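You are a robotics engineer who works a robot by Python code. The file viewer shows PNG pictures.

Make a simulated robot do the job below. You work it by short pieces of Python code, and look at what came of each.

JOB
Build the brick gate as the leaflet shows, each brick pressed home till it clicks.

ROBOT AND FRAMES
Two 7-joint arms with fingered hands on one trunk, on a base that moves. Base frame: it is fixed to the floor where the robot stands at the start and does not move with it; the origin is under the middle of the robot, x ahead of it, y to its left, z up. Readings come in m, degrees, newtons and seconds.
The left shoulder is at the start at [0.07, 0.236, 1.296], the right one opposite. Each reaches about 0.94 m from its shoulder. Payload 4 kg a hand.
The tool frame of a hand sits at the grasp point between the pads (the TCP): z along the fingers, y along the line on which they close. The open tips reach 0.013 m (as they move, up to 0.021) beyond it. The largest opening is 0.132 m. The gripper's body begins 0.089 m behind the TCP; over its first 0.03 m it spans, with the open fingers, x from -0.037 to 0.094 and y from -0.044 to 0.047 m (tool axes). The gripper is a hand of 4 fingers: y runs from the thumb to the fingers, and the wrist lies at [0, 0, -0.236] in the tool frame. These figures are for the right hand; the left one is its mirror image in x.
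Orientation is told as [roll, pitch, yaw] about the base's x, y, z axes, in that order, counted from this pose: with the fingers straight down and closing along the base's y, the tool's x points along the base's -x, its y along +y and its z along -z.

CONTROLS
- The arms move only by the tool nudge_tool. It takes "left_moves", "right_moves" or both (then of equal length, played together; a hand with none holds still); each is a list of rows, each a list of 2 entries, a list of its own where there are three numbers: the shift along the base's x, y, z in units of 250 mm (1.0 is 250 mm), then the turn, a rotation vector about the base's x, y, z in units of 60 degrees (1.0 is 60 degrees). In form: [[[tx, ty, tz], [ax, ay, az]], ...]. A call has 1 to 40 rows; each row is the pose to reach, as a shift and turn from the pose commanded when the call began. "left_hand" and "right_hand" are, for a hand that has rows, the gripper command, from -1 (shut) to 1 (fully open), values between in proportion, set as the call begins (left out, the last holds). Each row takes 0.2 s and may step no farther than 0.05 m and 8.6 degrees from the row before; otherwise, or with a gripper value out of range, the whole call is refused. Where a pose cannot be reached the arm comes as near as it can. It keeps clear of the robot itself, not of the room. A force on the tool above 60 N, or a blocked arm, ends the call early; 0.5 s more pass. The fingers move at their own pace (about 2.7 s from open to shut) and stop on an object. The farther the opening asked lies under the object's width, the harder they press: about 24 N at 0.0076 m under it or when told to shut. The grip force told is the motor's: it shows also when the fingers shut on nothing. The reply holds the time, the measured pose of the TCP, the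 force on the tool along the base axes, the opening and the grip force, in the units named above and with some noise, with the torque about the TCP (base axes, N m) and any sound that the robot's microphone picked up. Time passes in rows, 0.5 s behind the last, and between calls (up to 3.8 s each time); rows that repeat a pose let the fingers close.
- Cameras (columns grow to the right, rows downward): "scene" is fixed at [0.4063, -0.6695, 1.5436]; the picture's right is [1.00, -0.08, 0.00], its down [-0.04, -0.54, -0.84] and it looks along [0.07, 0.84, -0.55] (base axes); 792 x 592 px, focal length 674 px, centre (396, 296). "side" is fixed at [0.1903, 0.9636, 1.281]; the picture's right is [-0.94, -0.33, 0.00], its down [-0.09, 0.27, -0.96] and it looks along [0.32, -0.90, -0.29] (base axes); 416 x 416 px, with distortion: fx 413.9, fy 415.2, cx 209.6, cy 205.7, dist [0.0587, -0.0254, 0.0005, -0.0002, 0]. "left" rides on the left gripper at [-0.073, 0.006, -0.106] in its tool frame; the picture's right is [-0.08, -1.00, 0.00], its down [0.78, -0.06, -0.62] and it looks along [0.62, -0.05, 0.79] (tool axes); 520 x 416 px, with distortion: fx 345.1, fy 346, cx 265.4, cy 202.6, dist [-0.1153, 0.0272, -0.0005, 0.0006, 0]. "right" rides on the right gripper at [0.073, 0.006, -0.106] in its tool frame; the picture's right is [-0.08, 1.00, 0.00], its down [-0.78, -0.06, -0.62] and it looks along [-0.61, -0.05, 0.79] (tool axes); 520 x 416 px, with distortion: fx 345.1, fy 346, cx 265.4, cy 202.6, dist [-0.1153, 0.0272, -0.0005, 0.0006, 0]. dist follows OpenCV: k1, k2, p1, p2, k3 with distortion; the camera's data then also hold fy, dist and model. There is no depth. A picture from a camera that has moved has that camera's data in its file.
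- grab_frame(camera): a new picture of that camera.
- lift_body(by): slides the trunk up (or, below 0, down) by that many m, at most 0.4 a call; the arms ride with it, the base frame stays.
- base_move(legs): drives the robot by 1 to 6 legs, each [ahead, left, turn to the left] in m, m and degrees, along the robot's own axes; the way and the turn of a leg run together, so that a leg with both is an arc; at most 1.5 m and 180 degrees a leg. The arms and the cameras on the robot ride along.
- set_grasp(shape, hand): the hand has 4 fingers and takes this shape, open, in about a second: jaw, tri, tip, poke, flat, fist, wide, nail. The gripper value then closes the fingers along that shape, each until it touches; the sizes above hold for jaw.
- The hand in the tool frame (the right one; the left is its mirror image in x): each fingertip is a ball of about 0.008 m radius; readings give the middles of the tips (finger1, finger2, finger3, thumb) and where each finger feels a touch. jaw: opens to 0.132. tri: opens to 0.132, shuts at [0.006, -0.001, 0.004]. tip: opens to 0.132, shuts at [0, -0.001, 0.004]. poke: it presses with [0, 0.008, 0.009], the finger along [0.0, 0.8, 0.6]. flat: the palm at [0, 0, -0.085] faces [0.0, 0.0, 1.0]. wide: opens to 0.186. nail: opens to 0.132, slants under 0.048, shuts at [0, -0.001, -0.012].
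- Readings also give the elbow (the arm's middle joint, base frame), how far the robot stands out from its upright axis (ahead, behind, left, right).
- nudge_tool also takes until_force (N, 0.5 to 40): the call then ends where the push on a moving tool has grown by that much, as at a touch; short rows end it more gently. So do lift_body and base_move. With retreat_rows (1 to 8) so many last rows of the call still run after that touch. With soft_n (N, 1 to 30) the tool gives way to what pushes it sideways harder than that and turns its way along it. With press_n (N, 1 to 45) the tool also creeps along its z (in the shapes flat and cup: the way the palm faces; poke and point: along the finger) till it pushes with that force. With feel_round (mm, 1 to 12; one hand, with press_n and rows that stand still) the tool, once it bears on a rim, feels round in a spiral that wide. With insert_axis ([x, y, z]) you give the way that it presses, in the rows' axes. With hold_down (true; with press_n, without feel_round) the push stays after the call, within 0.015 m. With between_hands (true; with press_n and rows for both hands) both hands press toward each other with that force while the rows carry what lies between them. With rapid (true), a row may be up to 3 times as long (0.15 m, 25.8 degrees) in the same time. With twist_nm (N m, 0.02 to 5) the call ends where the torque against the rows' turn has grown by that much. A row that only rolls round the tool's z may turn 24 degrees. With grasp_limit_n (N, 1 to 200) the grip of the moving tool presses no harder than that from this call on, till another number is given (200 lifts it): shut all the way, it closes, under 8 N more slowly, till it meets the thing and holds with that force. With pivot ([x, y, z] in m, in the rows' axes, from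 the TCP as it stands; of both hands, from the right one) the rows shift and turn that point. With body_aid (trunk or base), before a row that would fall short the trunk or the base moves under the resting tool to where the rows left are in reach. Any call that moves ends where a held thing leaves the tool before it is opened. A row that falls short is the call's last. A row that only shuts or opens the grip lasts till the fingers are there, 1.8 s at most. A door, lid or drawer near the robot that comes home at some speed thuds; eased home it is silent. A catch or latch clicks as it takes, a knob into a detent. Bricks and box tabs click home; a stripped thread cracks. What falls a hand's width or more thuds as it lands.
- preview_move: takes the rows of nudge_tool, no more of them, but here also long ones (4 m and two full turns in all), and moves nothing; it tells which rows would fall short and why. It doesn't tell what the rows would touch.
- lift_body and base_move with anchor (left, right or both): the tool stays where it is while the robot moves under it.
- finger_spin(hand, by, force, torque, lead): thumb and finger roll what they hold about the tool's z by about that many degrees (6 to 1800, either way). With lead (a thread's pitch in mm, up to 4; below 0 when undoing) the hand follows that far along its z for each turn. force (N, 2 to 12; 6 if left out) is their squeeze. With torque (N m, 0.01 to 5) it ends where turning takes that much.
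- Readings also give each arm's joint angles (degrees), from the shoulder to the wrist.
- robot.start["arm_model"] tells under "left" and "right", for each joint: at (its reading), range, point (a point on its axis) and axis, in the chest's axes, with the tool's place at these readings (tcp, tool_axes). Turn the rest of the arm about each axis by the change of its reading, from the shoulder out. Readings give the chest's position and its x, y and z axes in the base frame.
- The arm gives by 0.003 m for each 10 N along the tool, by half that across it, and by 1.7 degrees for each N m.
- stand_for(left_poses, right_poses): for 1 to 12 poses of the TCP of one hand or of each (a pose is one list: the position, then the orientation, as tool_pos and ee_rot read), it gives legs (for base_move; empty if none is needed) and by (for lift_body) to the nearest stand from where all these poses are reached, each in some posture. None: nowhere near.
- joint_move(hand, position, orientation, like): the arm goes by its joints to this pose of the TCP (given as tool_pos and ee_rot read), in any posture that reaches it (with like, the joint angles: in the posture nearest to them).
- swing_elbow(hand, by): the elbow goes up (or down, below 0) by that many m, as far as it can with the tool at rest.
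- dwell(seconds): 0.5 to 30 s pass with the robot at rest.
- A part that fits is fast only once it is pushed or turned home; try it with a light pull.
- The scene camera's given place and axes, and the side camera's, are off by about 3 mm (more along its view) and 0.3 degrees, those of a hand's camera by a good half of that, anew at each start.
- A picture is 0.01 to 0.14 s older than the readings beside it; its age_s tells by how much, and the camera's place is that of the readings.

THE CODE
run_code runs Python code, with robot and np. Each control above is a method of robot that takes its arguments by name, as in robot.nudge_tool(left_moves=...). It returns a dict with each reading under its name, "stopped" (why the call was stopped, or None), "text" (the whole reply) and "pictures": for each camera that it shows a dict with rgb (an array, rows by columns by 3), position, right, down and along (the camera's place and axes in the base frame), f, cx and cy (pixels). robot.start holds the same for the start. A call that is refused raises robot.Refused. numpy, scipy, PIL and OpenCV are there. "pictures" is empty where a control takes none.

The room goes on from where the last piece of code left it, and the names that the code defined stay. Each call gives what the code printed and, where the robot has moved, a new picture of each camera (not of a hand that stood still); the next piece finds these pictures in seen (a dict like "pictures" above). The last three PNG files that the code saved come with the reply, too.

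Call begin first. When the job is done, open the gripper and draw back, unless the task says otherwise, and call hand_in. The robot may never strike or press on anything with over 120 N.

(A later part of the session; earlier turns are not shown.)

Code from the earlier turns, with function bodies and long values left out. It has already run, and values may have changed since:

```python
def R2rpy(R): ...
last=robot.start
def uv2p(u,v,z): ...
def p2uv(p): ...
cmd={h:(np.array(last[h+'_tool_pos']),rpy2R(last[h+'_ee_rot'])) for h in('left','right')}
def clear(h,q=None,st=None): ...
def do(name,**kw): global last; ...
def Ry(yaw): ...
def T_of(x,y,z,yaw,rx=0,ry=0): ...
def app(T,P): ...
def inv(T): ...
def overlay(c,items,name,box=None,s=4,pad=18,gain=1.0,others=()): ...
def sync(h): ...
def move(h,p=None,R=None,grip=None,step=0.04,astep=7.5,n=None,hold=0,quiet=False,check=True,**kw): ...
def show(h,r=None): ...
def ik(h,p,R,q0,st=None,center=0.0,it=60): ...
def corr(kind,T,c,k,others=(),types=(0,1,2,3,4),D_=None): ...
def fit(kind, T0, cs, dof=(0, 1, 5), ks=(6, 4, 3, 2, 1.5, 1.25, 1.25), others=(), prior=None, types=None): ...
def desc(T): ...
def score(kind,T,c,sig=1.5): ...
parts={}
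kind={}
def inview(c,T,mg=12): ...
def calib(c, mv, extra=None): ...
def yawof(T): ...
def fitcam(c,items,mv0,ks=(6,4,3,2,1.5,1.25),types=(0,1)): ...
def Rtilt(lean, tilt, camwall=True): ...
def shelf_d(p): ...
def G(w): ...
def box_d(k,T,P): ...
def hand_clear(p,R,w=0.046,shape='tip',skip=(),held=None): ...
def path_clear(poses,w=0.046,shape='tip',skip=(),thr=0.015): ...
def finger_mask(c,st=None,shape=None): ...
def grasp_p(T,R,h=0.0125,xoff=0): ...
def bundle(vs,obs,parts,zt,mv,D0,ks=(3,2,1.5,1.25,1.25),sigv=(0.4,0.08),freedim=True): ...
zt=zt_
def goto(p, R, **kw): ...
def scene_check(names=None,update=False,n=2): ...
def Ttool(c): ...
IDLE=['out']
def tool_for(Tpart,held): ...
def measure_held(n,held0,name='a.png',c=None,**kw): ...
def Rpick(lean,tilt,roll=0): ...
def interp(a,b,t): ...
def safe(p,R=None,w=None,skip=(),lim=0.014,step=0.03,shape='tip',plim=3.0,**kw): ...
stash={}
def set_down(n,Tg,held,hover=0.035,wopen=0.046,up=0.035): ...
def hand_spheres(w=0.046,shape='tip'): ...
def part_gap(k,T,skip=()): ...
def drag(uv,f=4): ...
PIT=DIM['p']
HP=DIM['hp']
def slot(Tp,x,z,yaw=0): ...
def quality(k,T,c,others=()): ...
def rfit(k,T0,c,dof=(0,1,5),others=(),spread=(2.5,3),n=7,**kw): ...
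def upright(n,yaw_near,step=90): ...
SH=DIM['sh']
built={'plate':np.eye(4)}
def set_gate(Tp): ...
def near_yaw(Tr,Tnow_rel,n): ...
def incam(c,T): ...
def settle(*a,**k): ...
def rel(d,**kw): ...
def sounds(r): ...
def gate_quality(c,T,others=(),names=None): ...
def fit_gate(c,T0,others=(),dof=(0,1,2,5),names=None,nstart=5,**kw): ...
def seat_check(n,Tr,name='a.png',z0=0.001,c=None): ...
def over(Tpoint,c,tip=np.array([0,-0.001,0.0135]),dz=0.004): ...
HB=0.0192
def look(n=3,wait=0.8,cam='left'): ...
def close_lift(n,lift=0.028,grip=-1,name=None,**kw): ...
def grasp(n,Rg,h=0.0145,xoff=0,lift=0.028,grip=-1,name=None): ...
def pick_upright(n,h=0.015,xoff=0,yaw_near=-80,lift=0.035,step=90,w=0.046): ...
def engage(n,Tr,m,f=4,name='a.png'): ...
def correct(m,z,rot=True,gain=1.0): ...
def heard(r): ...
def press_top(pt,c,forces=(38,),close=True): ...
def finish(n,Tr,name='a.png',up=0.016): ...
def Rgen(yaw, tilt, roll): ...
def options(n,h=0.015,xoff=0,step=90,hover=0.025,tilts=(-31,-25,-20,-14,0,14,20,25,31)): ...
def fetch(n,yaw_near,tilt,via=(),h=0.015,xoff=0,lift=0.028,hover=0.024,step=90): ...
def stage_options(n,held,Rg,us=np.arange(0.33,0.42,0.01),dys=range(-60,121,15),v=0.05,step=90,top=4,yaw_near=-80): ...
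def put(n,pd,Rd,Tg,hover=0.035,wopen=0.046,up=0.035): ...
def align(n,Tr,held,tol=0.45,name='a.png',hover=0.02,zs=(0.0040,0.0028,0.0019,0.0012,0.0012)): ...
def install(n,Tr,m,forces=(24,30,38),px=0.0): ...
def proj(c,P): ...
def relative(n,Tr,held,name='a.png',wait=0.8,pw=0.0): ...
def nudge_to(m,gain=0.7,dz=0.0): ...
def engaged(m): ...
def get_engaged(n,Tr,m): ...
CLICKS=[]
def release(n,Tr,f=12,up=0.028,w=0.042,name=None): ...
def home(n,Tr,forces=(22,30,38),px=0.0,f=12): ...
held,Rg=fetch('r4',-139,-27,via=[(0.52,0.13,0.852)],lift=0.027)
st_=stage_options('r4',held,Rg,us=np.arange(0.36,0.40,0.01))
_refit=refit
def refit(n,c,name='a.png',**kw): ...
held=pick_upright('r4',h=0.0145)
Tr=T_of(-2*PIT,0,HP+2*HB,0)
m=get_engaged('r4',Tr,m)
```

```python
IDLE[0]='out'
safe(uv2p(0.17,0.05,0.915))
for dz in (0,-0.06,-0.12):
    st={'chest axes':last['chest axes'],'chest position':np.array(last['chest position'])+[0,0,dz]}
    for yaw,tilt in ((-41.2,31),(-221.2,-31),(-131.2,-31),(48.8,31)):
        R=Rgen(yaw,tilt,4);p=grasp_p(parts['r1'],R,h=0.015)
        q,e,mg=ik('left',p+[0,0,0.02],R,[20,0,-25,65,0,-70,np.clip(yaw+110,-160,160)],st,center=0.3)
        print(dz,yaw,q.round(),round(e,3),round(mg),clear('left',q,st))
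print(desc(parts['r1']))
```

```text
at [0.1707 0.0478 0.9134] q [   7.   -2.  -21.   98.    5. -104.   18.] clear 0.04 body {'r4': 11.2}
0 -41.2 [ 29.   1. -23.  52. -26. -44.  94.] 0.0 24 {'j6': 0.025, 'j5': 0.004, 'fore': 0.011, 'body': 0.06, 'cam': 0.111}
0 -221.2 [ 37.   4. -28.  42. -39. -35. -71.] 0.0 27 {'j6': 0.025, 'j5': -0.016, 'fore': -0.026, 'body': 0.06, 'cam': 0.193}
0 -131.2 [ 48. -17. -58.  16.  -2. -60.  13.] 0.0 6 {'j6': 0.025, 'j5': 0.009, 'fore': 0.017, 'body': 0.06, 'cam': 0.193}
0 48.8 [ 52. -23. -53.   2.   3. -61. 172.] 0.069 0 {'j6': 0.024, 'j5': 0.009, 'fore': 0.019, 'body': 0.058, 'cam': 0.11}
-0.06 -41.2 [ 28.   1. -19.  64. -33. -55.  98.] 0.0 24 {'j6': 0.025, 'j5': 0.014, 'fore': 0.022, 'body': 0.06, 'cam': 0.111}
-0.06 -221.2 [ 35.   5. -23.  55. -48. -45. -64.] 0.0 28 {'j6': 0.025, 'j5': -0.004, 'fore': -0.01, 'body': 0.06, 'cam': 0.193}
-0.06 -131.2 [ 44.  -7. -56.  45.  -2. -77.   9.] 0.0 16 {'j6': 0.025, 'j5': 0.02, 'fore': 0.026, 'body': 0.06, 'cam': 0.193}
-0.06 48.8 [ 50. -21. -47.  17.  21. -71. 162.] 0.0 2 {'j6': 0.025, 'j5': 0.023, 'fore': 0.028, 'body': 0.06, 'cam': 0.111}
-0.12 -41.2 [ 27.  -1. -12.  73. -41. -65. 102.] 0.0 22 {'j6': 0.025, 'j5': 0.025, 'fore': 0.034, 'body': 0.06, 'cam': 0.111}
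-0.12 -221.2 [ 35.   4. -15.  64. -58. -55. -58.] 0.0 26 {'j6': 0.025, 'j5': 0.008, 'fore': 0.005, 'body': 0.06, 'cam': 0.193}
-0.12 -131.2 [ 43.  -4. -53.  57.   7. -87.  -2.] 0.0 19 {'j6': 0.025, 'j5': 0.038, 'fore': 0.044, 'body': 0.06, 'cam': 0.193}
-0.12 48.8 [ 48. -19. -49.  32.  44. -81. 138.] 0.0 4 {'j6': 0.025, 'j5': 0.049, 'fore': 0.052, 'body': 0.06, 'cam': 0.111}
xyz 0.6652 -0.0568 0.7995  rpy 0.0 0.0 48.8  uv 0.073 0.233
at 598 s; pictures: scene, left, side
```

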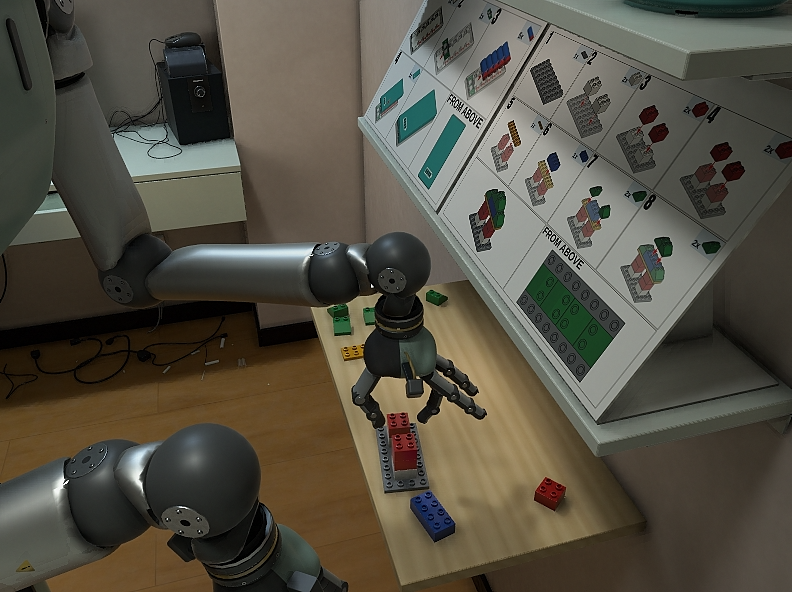

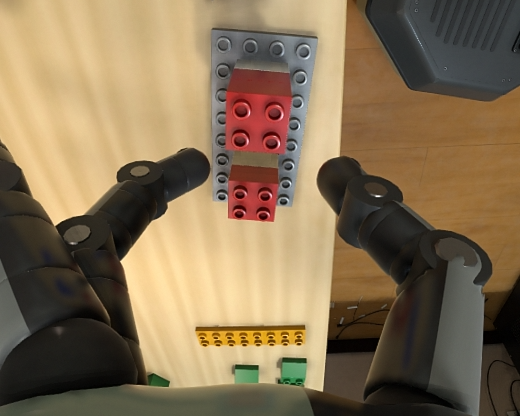

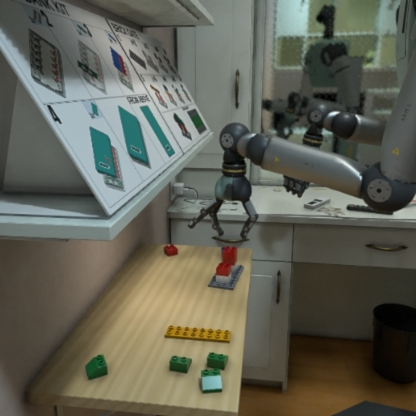

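```python
Rr1=Rgen(-131.2,-31,4)
safe(uv2p(0.10,0.07,0.915),Rgen(-110,-12,2))
safe(uv2p(0.075,0.125,0.875),Rr1)
r=do('lift_body',by=-0.11,anchor='left');show('left');show('right');print(r['left_joint angles'],clear('left'));sync('left');sync('right')
held,Rg=fetch('r1',-131.2,-31,via=[(0.073,0.18,0.845)],h=0.0155,lift=0.015,hover=0.02)
```

```text
at [0.1006 0.0702 0.9119] q [  20.   -1.  -39.   85.   -3. -103.   19.] clear 0.041 body {}
at [0.0774 0.1239 0.8741] q [ 34.   2. -64.  69.  -6. -89.  22.] clear 0.067 body {}
left t 603.7 pos [0.5572, -0.0751, 0.8743] rot [4.2, 30.8, -128.9] F [-0.8, -0.7, 0.2] w 0.0415 gf 0.1 stop None
right t 603.7 pos [0.3463, -0.333, 0.841] rot [6.1, -10.3, -30.2] F [0.2, 0.2, 0.4] w 0.0203 gf 0.1 stop None
[33.9, 3.0, -56.1, 85.0, -8.1, -104.3, 16.7] {'j6': 0.073, 'j5': 0.087, 'fore': 0.096, 'body': 0.066, 'cam': 0.185}
at [0.0752 0.1803 0.8452] q [ 38.   1. -55.  71.  -8. -94.  15.] clear 0.04 j6 {}
at [0.0747 0.2315 0.8383] q [ 44.  -3. -53.  58.  -9. -87.  13.] clear 0.02 j5 {}
r1 xyz 0.6671 -0.0555 0.7997  rpy 0.0 0.0 49.0  uv 0.073 0.235 moved [1.9 1.2 0.2] 0.2 {'n': 307, 'med': 0.14, 'inl': 0.93}
grasp clearance {'table': 0.5}
w 0.0265 gf 10.7 F [0.1, -0.8, 0.6] [None, [0.0001, 0.016, 0.005], None, [-0.0005, -0.0156, 0.0038]]
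held r1 xyz 0.6694 -0.0566 0.8139  rpy -0.6 -0.2 49.3  uv 0.072 0.237 {'n': 261, 'med': 0.14, 'inl': 0.93} in tool [-5.6 -0.8 18.2] change [ 2.4 -0.7  1. ] [-0.   0.5 -0.6]
at 613 s; pictures: scene, right, left, side
```

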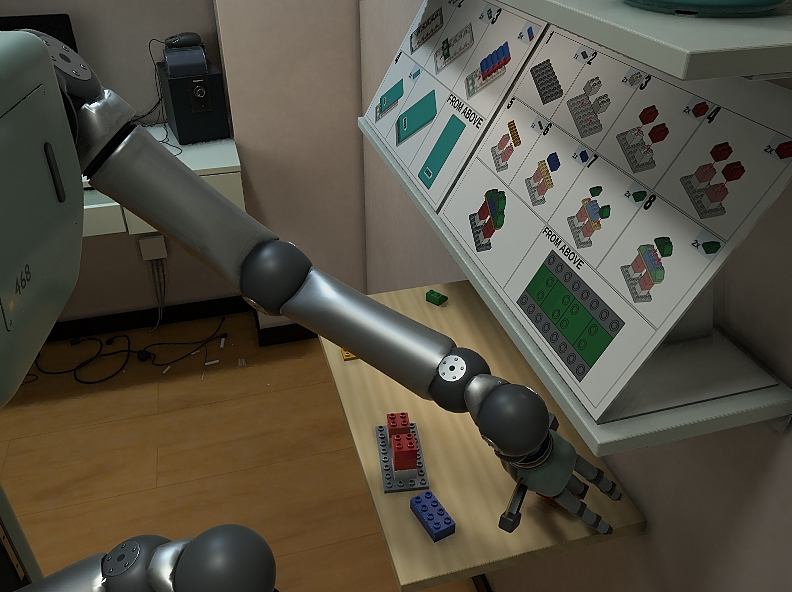

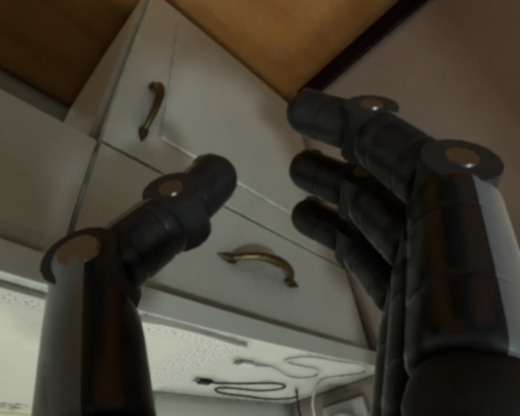

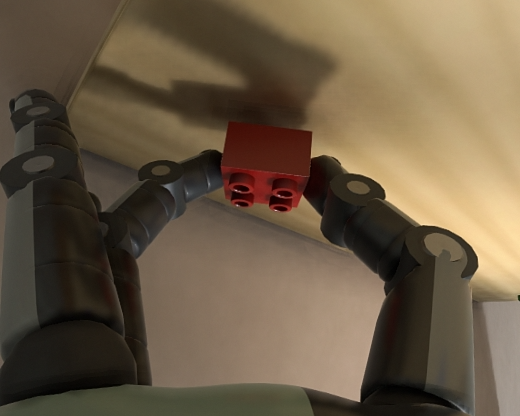

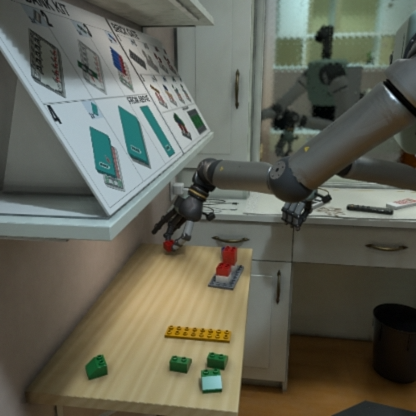

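```python
print(last['left_gripper_force'],last['left_gripper_width'])
safe(uv2p(0.075,0.18,0.845))
safe(uv2p(0.08,0.12,0.88))
r=do('lift_body',by=0.12,anchor='left');show('left');print(r['left_joint angles'],clear('left'),r['trunk travel left (down, up)']);sync('left');sync('right')
st_=stage_options('r1',held,Rg,us=np.arange(0.37,0.405,0.01),dys=range(-30,61,10))
safe(uv2p(0.10,0.11,0.905))
safe(uv2p(0.36,0.11,0.905))
c=put('r1',*st_)
```

```text
10.7 0.0265
at [0.0769 0.179  0.8464] q [ 38.   1. -55.  72.  -8. -94.  15.] clear 0.04 j6 {'table': 14.9}
at [0.0815 0.1195 0.8811] q [  33.    4.  -56.   88.   -8. -105.   16.] clear 0.068 body {}
left t 618.5 pos [0.5538, -0.0711, 0.8804] rot [4.9, 30.7, -128.6] F [0.1, 0.5, 0.2] w 0.0275 gf 11.2 stop None
[33.0, 3.0, -64.9, 70.0, -5.1, -88.4, 22.9] {'j6': 0.078, 'j5': 0.091, 'fore': 0.1, 'body': 0.068, 'cam': 0.184} [-0.917, 0.023]
   (np.float64(23.7), np.float64(0.4), 40, -91, 'r2', 27, 'yel', 31)
   (np.float64(23.4), np.float64(0.37), 30, -101, 'r2', 36, 'shelf', 54)
   (np.float64(23.4), np.float64(0.38), 30, -101, 'r2', 38, 'yel', 45)
   (np.float64(23.4), np.float64(0.39), 30, -101, 'yel', 37, 'yel', 35)
at [0.1016 0.1099 0.9065] q [ 31.   7. -63.  80.  -6. -94.  22.] clear 0.067 body {}
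at [0.3587 0.1101 0.9054] q [  6.  35. -35. 105. -11. -83.  10.] clear 0.065 body {}
at [0.3975 0.0468 0.8513] q [  7.  30. -42.  96.   6. -97.  32.] clear 0.093 j6 {}
touch at [-1.1  0.2 -1.2] [-0.1, -0.4, 0.3] True
0.0475 [-1.1, 0.4, 3.0] []
r1 xyz 0.4193 0.2272 0.7992  rpy 0.0 0.0 89.4  uv 0.400 0.048 moved [-1.6 -0.8 -0.4] -0.0 {'n': 314, 'med': 0.13, 'inl': 0.93}
at 634 s; pictures: scene, right, left, side
```

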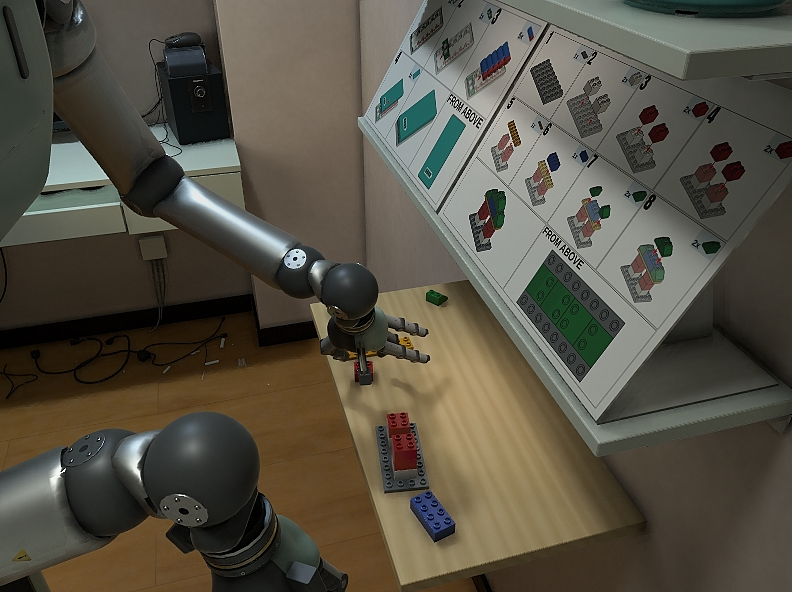

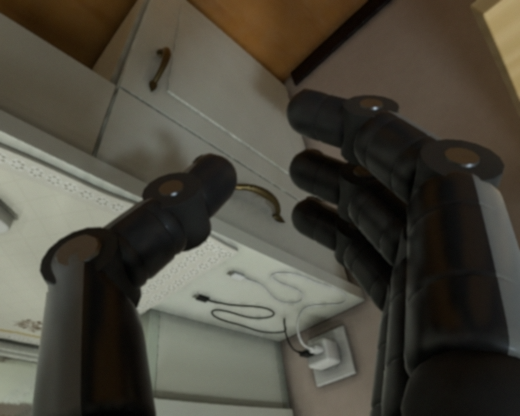

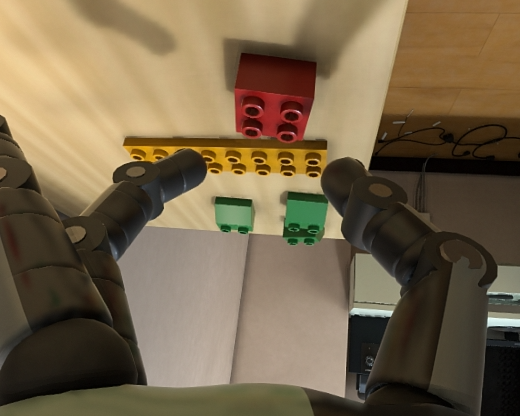

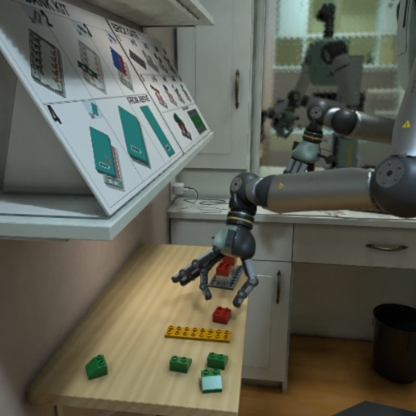

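```python
held=pick_upright('r1',h=0.014)
Tr=T_of(2*PIT,0,HP+2*HB,0)
m=align('r1',Tr,held,name=None)
m=get_engaged('r1',Tr,m)
if engaged(m): print(home('r1',Tr))
```

```text
at [0.398  0.0475 0.8572] q [ -2.  -1.  14.  98.  -4. -96. -11.] clear 0.044 j6 {}
r1 xyz 0.4185 0.2259 0.7986  rpy 0.0 0.0 89.5  uv 0.398 0.047 moved [-0.9 -1.3 -0.9] 0.1 {'n': 327, 'med': 0.16, 'inl': 0.88}
grasp clearance {'table': 5.5}
w 0.0281 gf 23.7 F [0.8, 0.6, -0.4] [None, [-0.0004, 0.0162, 0.0037], None, [-0.0003, -0.0159, 0.0029]]
held r1 xyz 0.4194 0.2267 0.8357  rpy 0.3 -0.6 89.6  uv 0.399 0.048 {'n': 273, 'med': 0.13, 'inl': 0.93} in tool [-0.7  0.1 18.5] change [-0.7 -0.9  0.5] [ 0.4  0.6 -0.1]
seat clearance {'r2': 10.2}
at [0.4007 0.049  0.8814] q [  -2.   -1.   14.  102.   -4. -100.  -11.] clear 0.042 j6 {}
at [0.2338 0.0631 0.88  ] q [  4.  -1. -11.  94.   2. -98.  11.] clear 0.029 j6 {}
off mm [-0.79 -0.35 12.31] deg [-0.2  0.3 -0.1] | in-hand [-0.1  0.1 -0. ] 0.91 | gate [0.2012 0.056  0.7995] 92.8 0.84 F [0.01, 0.06, 0.3]
  asked (plate axes) [ 0.62  0.27 -4.09] [0.0, -0.7, -1.1] None
off mm [-0.35 -1.13  7.98] deg [-0.1 -0.1 -0. ] | in-hand [-0. -0. -0.] 0.9 | gate [0.1999 0.0568 0.7989] 92.8 0.82 F [0.05, -0.18, 0.2]
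  asked (plate axes) [ 0.23  0.73 -0.97] [0.3, 0.7, 0.5] None
off mm [-0.46 -0.06  6.75] deg [-0.2 -0.2 -0.1] | in-hand [0.1 0.  0.1] 0.9 | gate [0.2006 0.0582 0.7987] 92.8 0.85 F [-0.03, 0.03, -0.08]
  asked (plate axes) [ 0.3   0.04 -0.64] [0.3, 0.5, -0.1] None
off mm [ 0.18 -0.11  6.36] deg [-0.1 -0.1 -0. ] | in-hand [-0. -0. -0.] 0.91 | gate [0.2014 0.0563 0.8006] 92.8 0.8 F [-0.11, 0.14, -0.11]
  asked (plate axes) [-0.12  0.07 -0.95] [0.2, 0.4, 0.0] None
off mm [-0.11  0.05  5.54] deg [-0.  -0.1 -0.1] | in-hand [ 0.1 -0.1  0.1] 0.91 | gate [0.2013 0.0563 0.8009] 92.8 0.82 F [-0.16, 0.25, 0.27]
  down: stop True [-0.2, 0.1, 0.9] []
off mm [ 0.35 -0.07  2.38] deg [-0.2 -0.1 -0.2] | in-hand [-0.  0. -0.] 0.9 | gate [0.2002 0.0572 0.7991] 92.9 0.83 F [-0.04, 0.01, 0.11]
seat [0.8, 0.7, 2.0] ['heard: click']
open [0.2, -0.7, 0.2] 0.0433 []
r1 z,tilt only off mm [ 0.    0.   -0.57] deg [-0.   0.3  0. ] | r1 free off mm [ 0.19  0.09 -0.78] deg [0.3 0.1 0.1] | 0.91 gate xyz 0.4691 0.0324 0.8006  rpy 0.0 0.0 92.9  uv 0.199 0.059 {'n': 823, 'med': 0.16, 'inl': 0.85}
['heard: click']
at 669 s; pictures: scene, left, side, b.png, a.png
```

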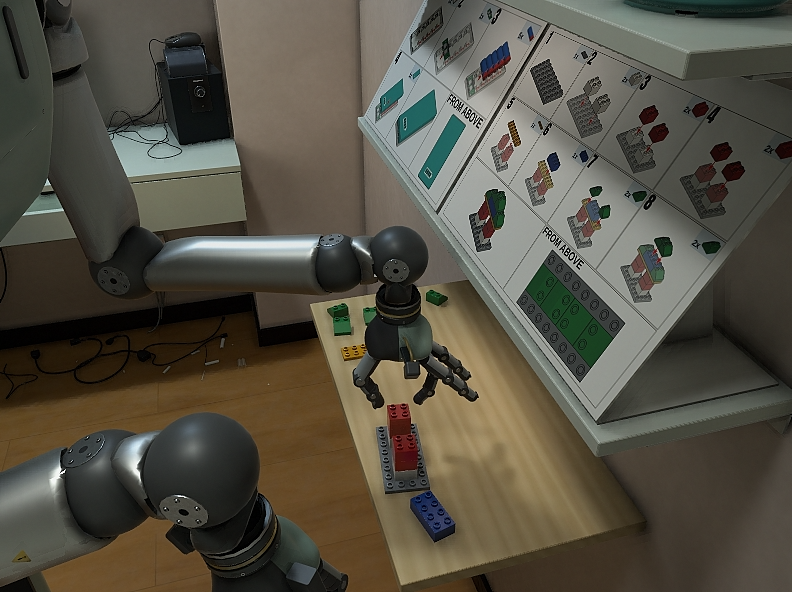

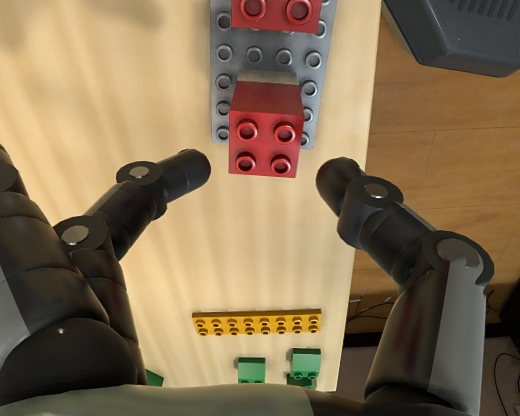

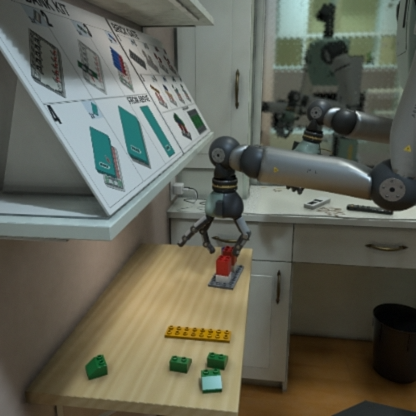

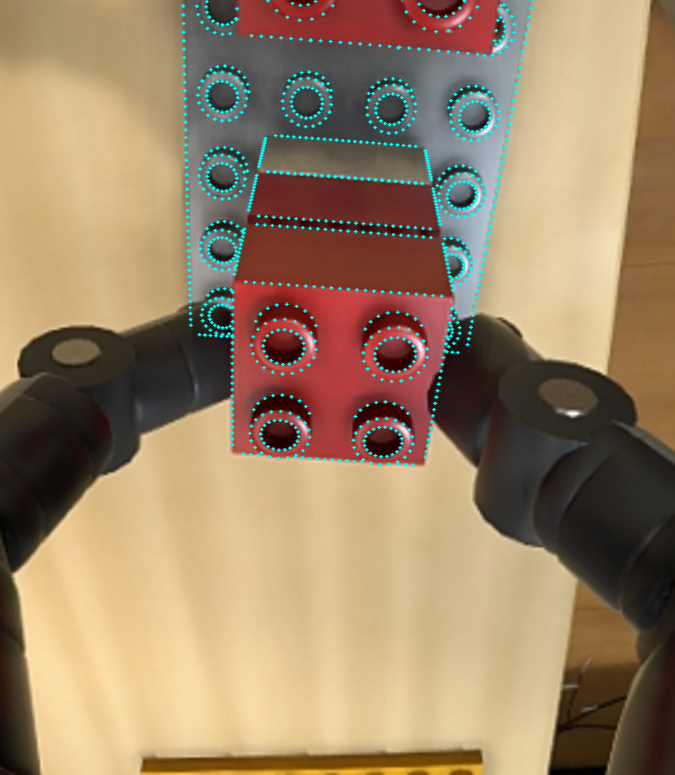

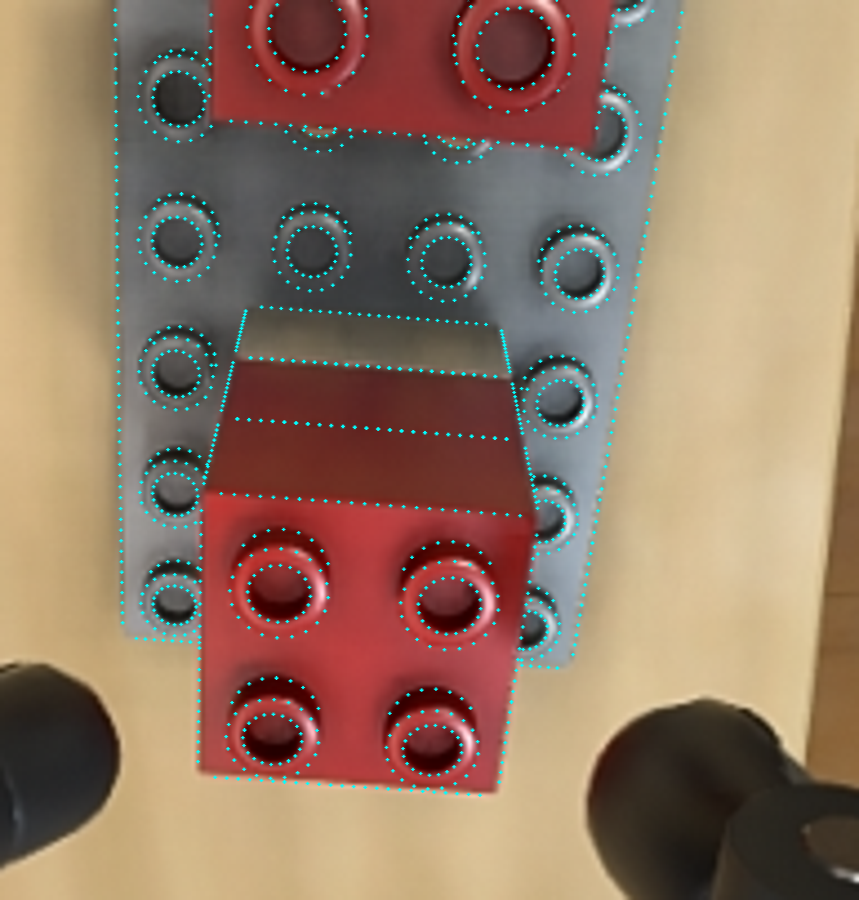

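```python
IDLE[0]='out'
safe(uv2p(0.24,0.055,0.915))
safe(uv2p(0.43,0.04,0.90),Ry(-130))
Ry_=Ry(yawof(parts['yel'])-180)
safe(uv2p(0.46,0.06,0.85),Ry_)
r=do('set_grasp',shape='nail',hand='left')
r=move('left',grip=G(0.0425),hold=12,quiet=True);print(r['left_fingertips'],r['left_gripper_width'])
move('left',np.r_[parts['yel'][:2,3],0.822],Ry_,step=0.01);
c=look();refit('yel',c)
```

```text
at [0.2419 0.0547 0.9138] q [   3.   -0.  -11.  101.    2. -104.   11.] clear 0.032 body {'r1': 14.1}
at [0.4311 0.0389 0.8976] q [  -1.   -5.   24.  105.  -18. -103.  -48.] clear 0.047 body {}
at [0.463  0.0592 0.8482] q [  3.  -1.  30.  91. -34. -95. -76.] clear 0.033 j6 {}
[[-0.023, 0.0985, -0.008], [0.0005, 0.0296, -0.0117], [0.0232, 0.1005, -0.0117], [-0.0003, -0.0306, -0.0128]] 0.0419
left t 682.5 pos [0.4437, 0.2968, 0.8194] rot [-0.1, -0.4, -168.5] F [0.6, 0.1, -0.2] w 0.0419 gf 0.1 stop None
   err mm [-1.9  0.8 -2.6] deg [0.  0.4 0.4] q [6.3, 3.9, 25.2, 81.2, -31.4, -88.7, -73.8] {'j6': 0.024, 'j5': 0.077, 'fore': 0.099, 'body': 0.058, 'cam': 0.192}
yel xyz 0.4453 0.2956 0.7983  rpy 0.0 0.0 11.0  uv 0.461 0.087 moved [-0.3 -0.4 -1.3] -0.1 {'n': 936, 'med': 0.1, 'inl': 0.99}
at 683 s; pictures: scene, left, side, a.png
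```

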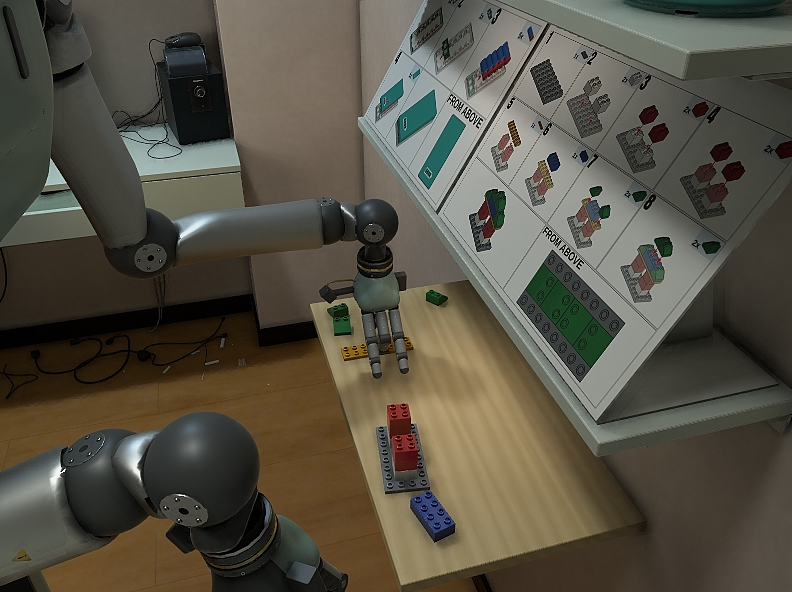

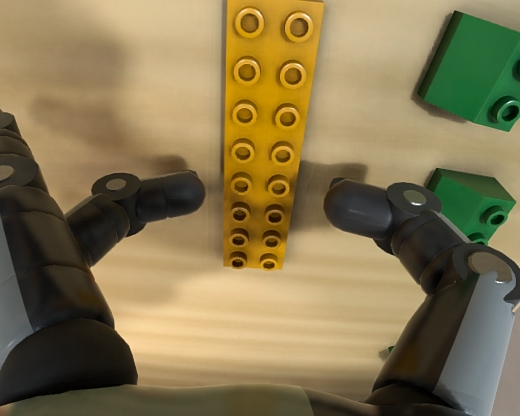

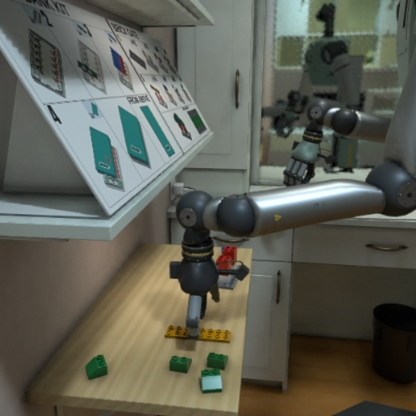

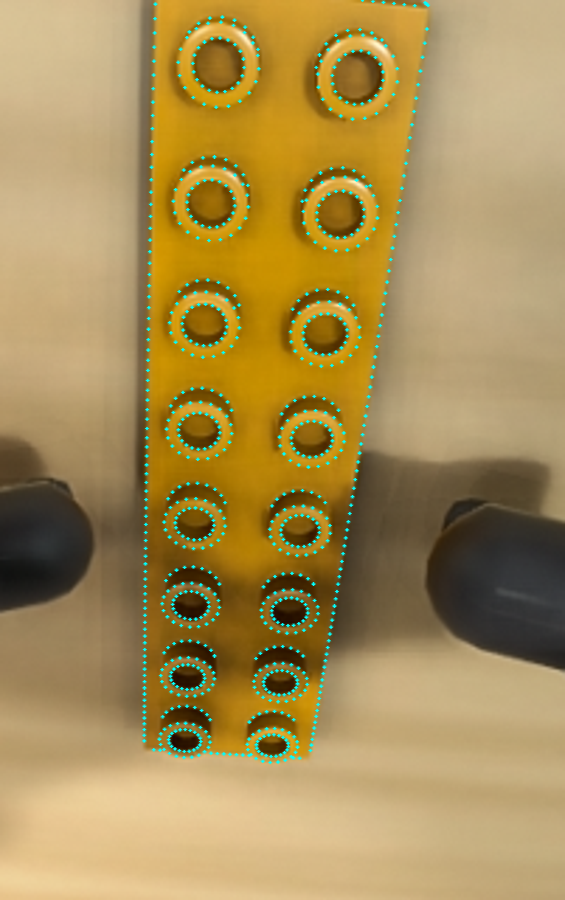

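```python
Ry_=Ry(yawof(parts['yel'])-180);py=np.r_[parts['yel'][:2,3],0.805]
move('left',py,Ry_,step=0.004,until_force=3,check=False)
r=rel([0,0,-0.012],step=0.001,until_force=2.5);print(r['left_fingertips'],r.get('left_touch'))
r=move('left',hold=4,press_n=3);print(r['left_fingertips'],r.get('left_touch'))
```

```text
left t 684.5 pos [0.4465, 0.2963, 0.8057] rot [0.1, 0.0, -169.1] F [-1.1, -0.3, 0.5] w 0.0419 gf 0.1 stop None
   err mm [1.2 0.7 0.7] deg [-0.1 -0.  -0.1] q [6.2, 5.1, 23.6, 78.6, -30.9, -85.6, -73.5] {'j6': 0.035, 'j5': 0.081, 'fore': 0.101, 'body': 0.071, 'cam': 0.204}
left t 687.4 pos [0.4468, 0.2965, 0.7978] rot [0.1, 0.0, -169.1] F [-0.6, -0.5, -0.4] w 0.0421 gf 0.0 stop stopped in row 12 (left hand): the force on the tool changed by as much as was asked; the commanded pose now lies on the row's line, as far along as the tool got
   >> ["stopped in row 12 (left hand): the force on the tool changed by as much as was asked; the commanded pose now lies on the row's line, as far along as the tool got"]
   err mm [1.5 0.9 4.8] deg [-0.1 -0.  -0.1] q [6.2, 5.8, 22.7, 77.0, -30.4, -84.0, -73.3] {'j6': 0.042, 'j5': 0.083, 'fore': 0.102, 'body': 0.078, 'cam': 0.21}
[[-0.0229, 0.1022, -0.0116], [0.0005, 0.0296, -0.0117], [0.0232, 0.1005, -0.0117], [-0.0003, -0.0306, -0.0128]] None
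left t 688.6 pos [0.446, 0.2963, 0.7979] rot [0.1, 0.1, -169.1] F [0.0, -0.7, 1.9] w 0.0421 gf 0.1 stop None
   err mm [-0.8 -0.2  0.1] deg [ 0.  -0.1  0. ] q [6.3, 5.8, 22.7, 76.8, -30.4, -83.9, -73.3] {'j6': 0.042, 'j5': 0.083, 'fore': 0.102, 'body': 0.078, 'cam': 0.21}
[[-0.0229, 0.1022, -0.0116], [0.0005, 0.0296, -0.0117], [0.0232, 0.1005, -0.0117], [-0.0003, -0.0318, -0.0129]] [None, [0.0, 0.0256, -0.0028], None, [-0.0004, -0.0306, -0.0031]]
at 689 s; pictures: scene, left, side
```

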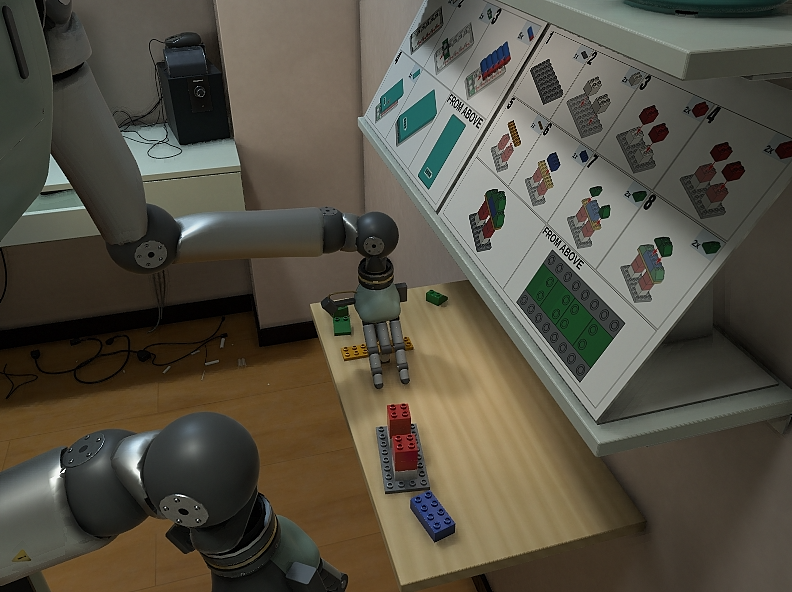

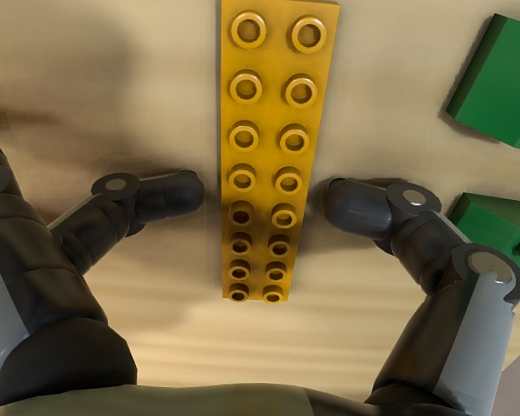

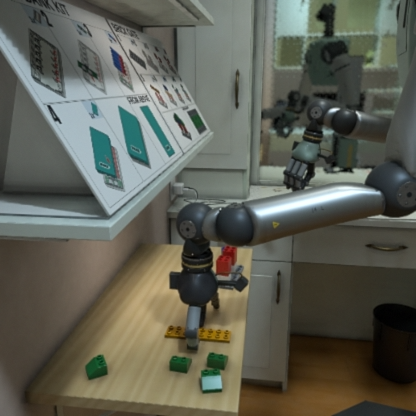

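```python
r=move('left',grip=-1,hold=10,press_n=3,grasp_limit_n=5);print(r['left_fingertips'],r.get('left_touch'))
c=look(wait=0);T,inf=fit('p28',parts['yel'],[c],dof=range(6));print(desc(T),inf)
h0=inv(Ttool(c))@T
r=rel([0,0,0.012],step=0.004);print(r['left_fingertips'],r.get('left_touch'))
held,c=measure_held('yel',h0)
```

```text
left t 691.2 pos [0.4467, 0.2956, 0.7993] rot [0.6, 0.3, -169.2] F [-0.2, -2.0, 4.9] w 0.0242 gf 4.8 stop None
   err mm [ 0.7 -0.7  1.4] deg [-0.5 -0.3 -0.1] q [6.4, 5.3, 23.7, 77.3, -31.0, -84.2, -73.7] {'j6': 0.039, 'j5': 0.082, 'fore': 0.101, 'body': 0.075, 'cam': 0.208}
[[-0.0229, 0.0946, -0.006], [0.0002, 0.0191, -0.0111], [0.0226, 0.0934, -0.0048], [-0.0005, -0.0231, -0.0115]] [[-0.0235, 0.0953, 0.0014], [-0.0002, 0.0139, -0.0041], [0.0227, 0.0926, 0.0008], [-0.0001, -0.0175, -0.0031]]
xyz 0.4466 0.2963 0.7997  rpy -0.1 -0.1 10.8  uv 0.462 0.089 {'n': 905, 'med': 0.1, 'inl': 0.97}
left t 692.5 pos [0.4455, 0.2953, 0.81] rot [-0.1, 0.2, -169.2] F [-0.5, 0.5, -0.6] w 0.0241 gf 4.7 stop None
   err mm [-1.9 -0.1 -3. ] deg [0.8 0.2 0. ] q [5.9, 4.7, 24.0, 79.9, -31.4, -86.4, -73.3] {'j6': 0.032, 'j5': 0.081, 'fore': 0.102, 'body': 0.067, 'cam': 0.201}
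[[-0.0233, 0.0875, -0.0011], [0.0002, 0.0191, -0.0111], [0.0231, 0.0815, 0.0024], [-0.0005, -0.0231, -0.0115]] [None, [0.0004, 0.0151, -0.0042], None, [-0.0006, -0.016, -0.0036]]
held yel xyz 0.4447 0.2972 0.8094  rpy 0.9 -0.1 10.9  uv 0.463 0.087 {'n': 902, 'med': 0.1, 'inl': 0.98} in tool [-0.6 -1.   1.5] change [0.  0.1 0.2] [ 0.3  0.  -0. ]
at 693 s; pictures: scene, left, side, a.png
```

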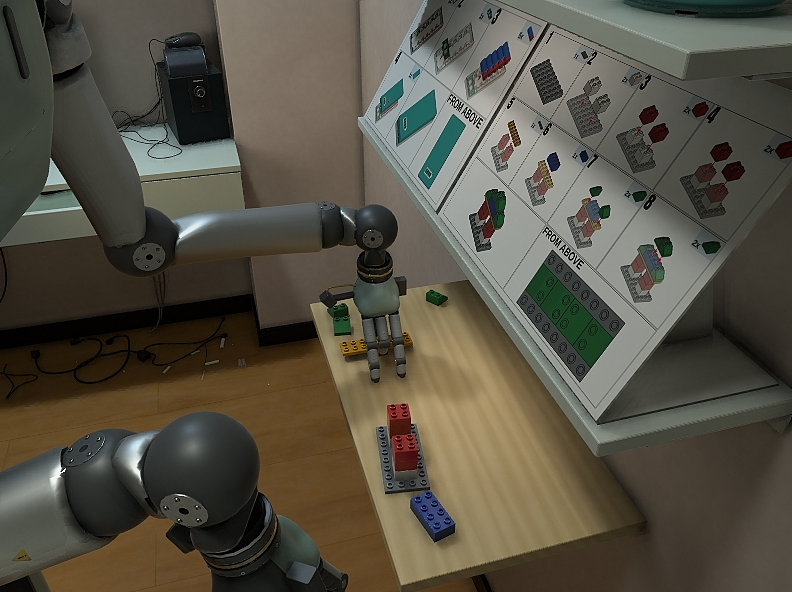

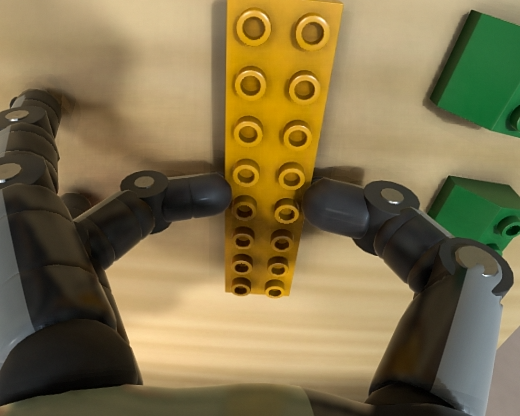

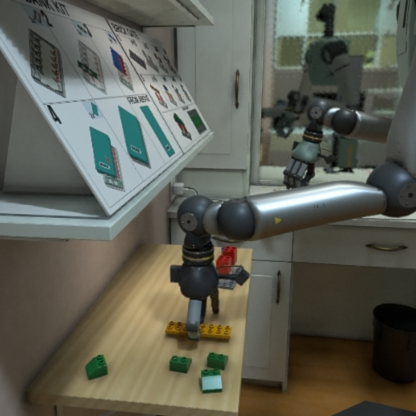

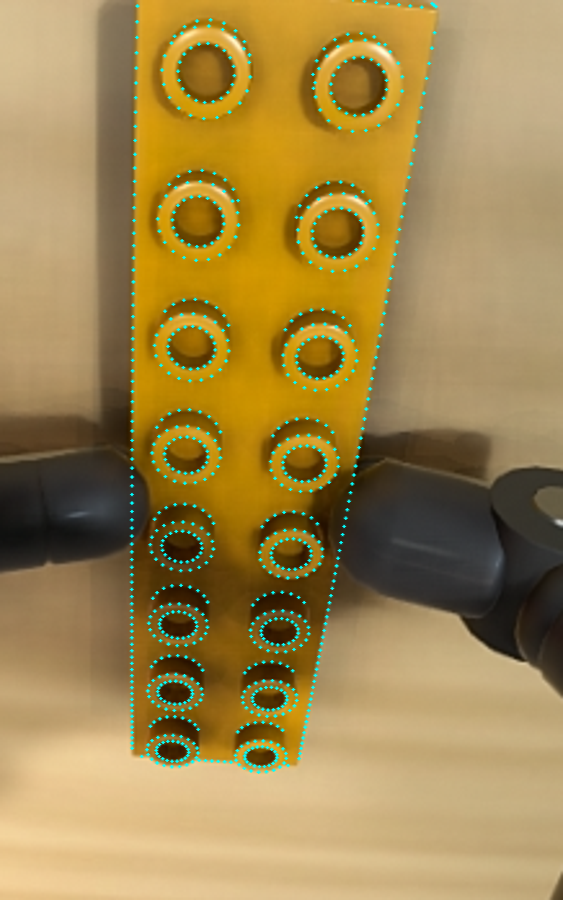

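```python
stash['yel']=parts.pop('yel')
do('dwell',seconds=6)
held2,c=measure_held('yel',held,None);print(last['left_touch'],last['left_gripper_force'])
Tr=T_of(0,0,HP+3*HB,0)
Tt=parts['plate']@near_yaw(Tr,T_of(0,0,0,0),'yel');pd,Rd=tool_for(Tt,held2);print(R2rpy(Rd),p2uv(pd),yawof(Ttool(c)@held2))
```

```text
held yel xyz 0.4446 0.2974 0.8093  rpy -0.7 -0.1 10.9  uv 0.463 0.087 {'n': 909, 'med': 0.1, 'inl': 0.99} in tool [-0.6 -1.3  1.5] change [ 0.  -0.3 -0. ] [-1.6  0.  -0. ]
[None, [-0.0004, 0.014, -0.0042], None, [-0.0004, -0.0174, -0.0037]] 5.3
[ -0.7274   0.2    -87.1656] [0.1992 0.0599 0.8647] 10.866416600357125
at 700 s; pictures: scene, side
```

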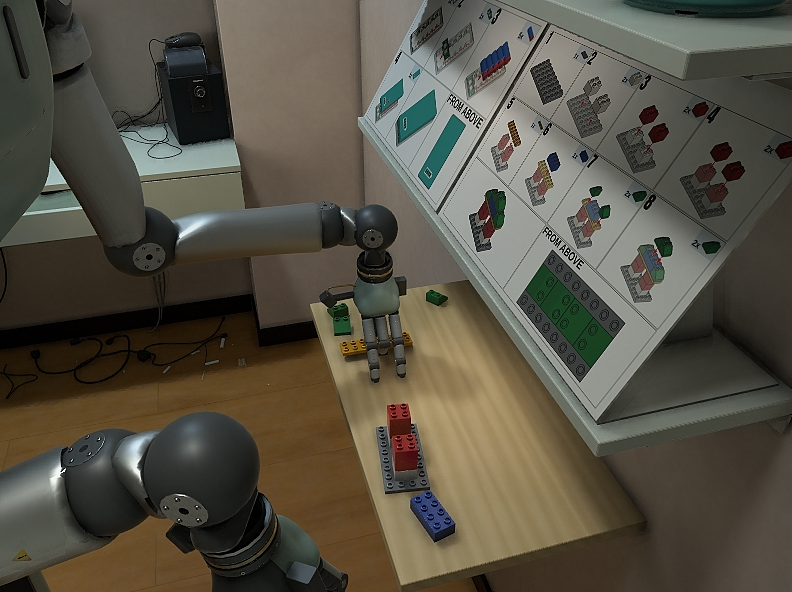

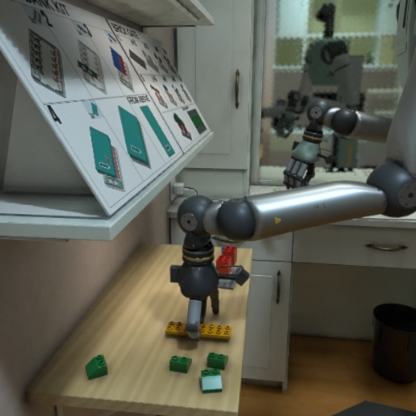

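```python
held=held2;IDLE[0]='in'
safe(uv2p(0.44,0.072,0.825),step=0.006)
move('left',uv2p(0.40,0.066,0.83),Rd,step=0.006,astep=4,quiet=True);print(clear('left'),last['left_joint angles'])
held,c=measure_held('yel',held,None)
safe(uv2p(0.39,0.06,0.888),step=0.008)
safe(np.r_[pd[:2],0.888],step=0.012)
m=relative('yel',Tr,held)
```

```text
Traceback (most recent call last):
  File "code81", line 3, in <module>
    safe(uv2p(0.44,0.072,0.825),step=0.006)
    ~~~~^^^^^^^^^^^^^^^^^^^^^^^^^^^^^^^^^^^
  File "code34", line 13, in safe
    if bad: raise Short('path '+str(bad))
            ^^^^^^^^^^^^^^^^^^^^^^^^^^^^^
Short: path {'table': -1.4}
at 700 s; pictures: none, as the robot has not moved
```

```python
move('left',cmd['left'][0]+[-0.005,0,0.008],step=0.004,quiet=True)
safe(uv2p(0.44,0.070,0.826),step=0.006)
move('left',uv2p(0.40,0.066,0.83),Rd,step=0.006,astep=4,quiet=True);print(clear('left'),last['left_joint angles'])
held,c=measure_held('yel',held,None)
safe(uv2p(0.39,0.06,0.888),step=0.008)
safe(np.r_[pd[:2],0.888],step=0.012)
m=relative('yel',Tr,held)
```

```text
at [0.4412 0.0702 0.8258] q [  3.   2.  24.  87. -32. -90. -72.] clear 0.035 j6 {'table': 6.6}
{'j6': 0.032, 'j5': 0.096, 'fore': 0.119, 'body': 0.06, 'cam': 0.16} [1.1, 0.7, 10.0, 89.9, 7.9, -91.9, -16.1]
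held yel xyz 0.4354 0.2296 0.8303  rpy 0.7 0.4 92.8  uv 0.399 0.065 {'n': 900, 'med': 0.11, 'inl': 0.93} in tool [-0.7 -1.3  1.2] change [-0.1 -0.  -0.2] [ 0.6 -0.3  0. ]
at [0.3905 0.0611 0.8846] q [   0.    2.    8.  100.    8. -101.  -14.] clear 0.026 j6 {}
at [0.1983 0.0607 0.8877] q [   8.   -0.  -19.   92.   13. -100.    8.] clear 0.026 j6 {'r1': 7.7}
off mm [-1.   -1.94 22.37] deg [ 3.3  0.4 -0.6] | in-hand [-0.   0.5  0.3] 0.84 | gate [0.2002 0.0566 0.7998] 93.4 0.87 F [-0.02, -0.14, -0.17]
at 717 s; pictures: scene, left, side, a.png
```

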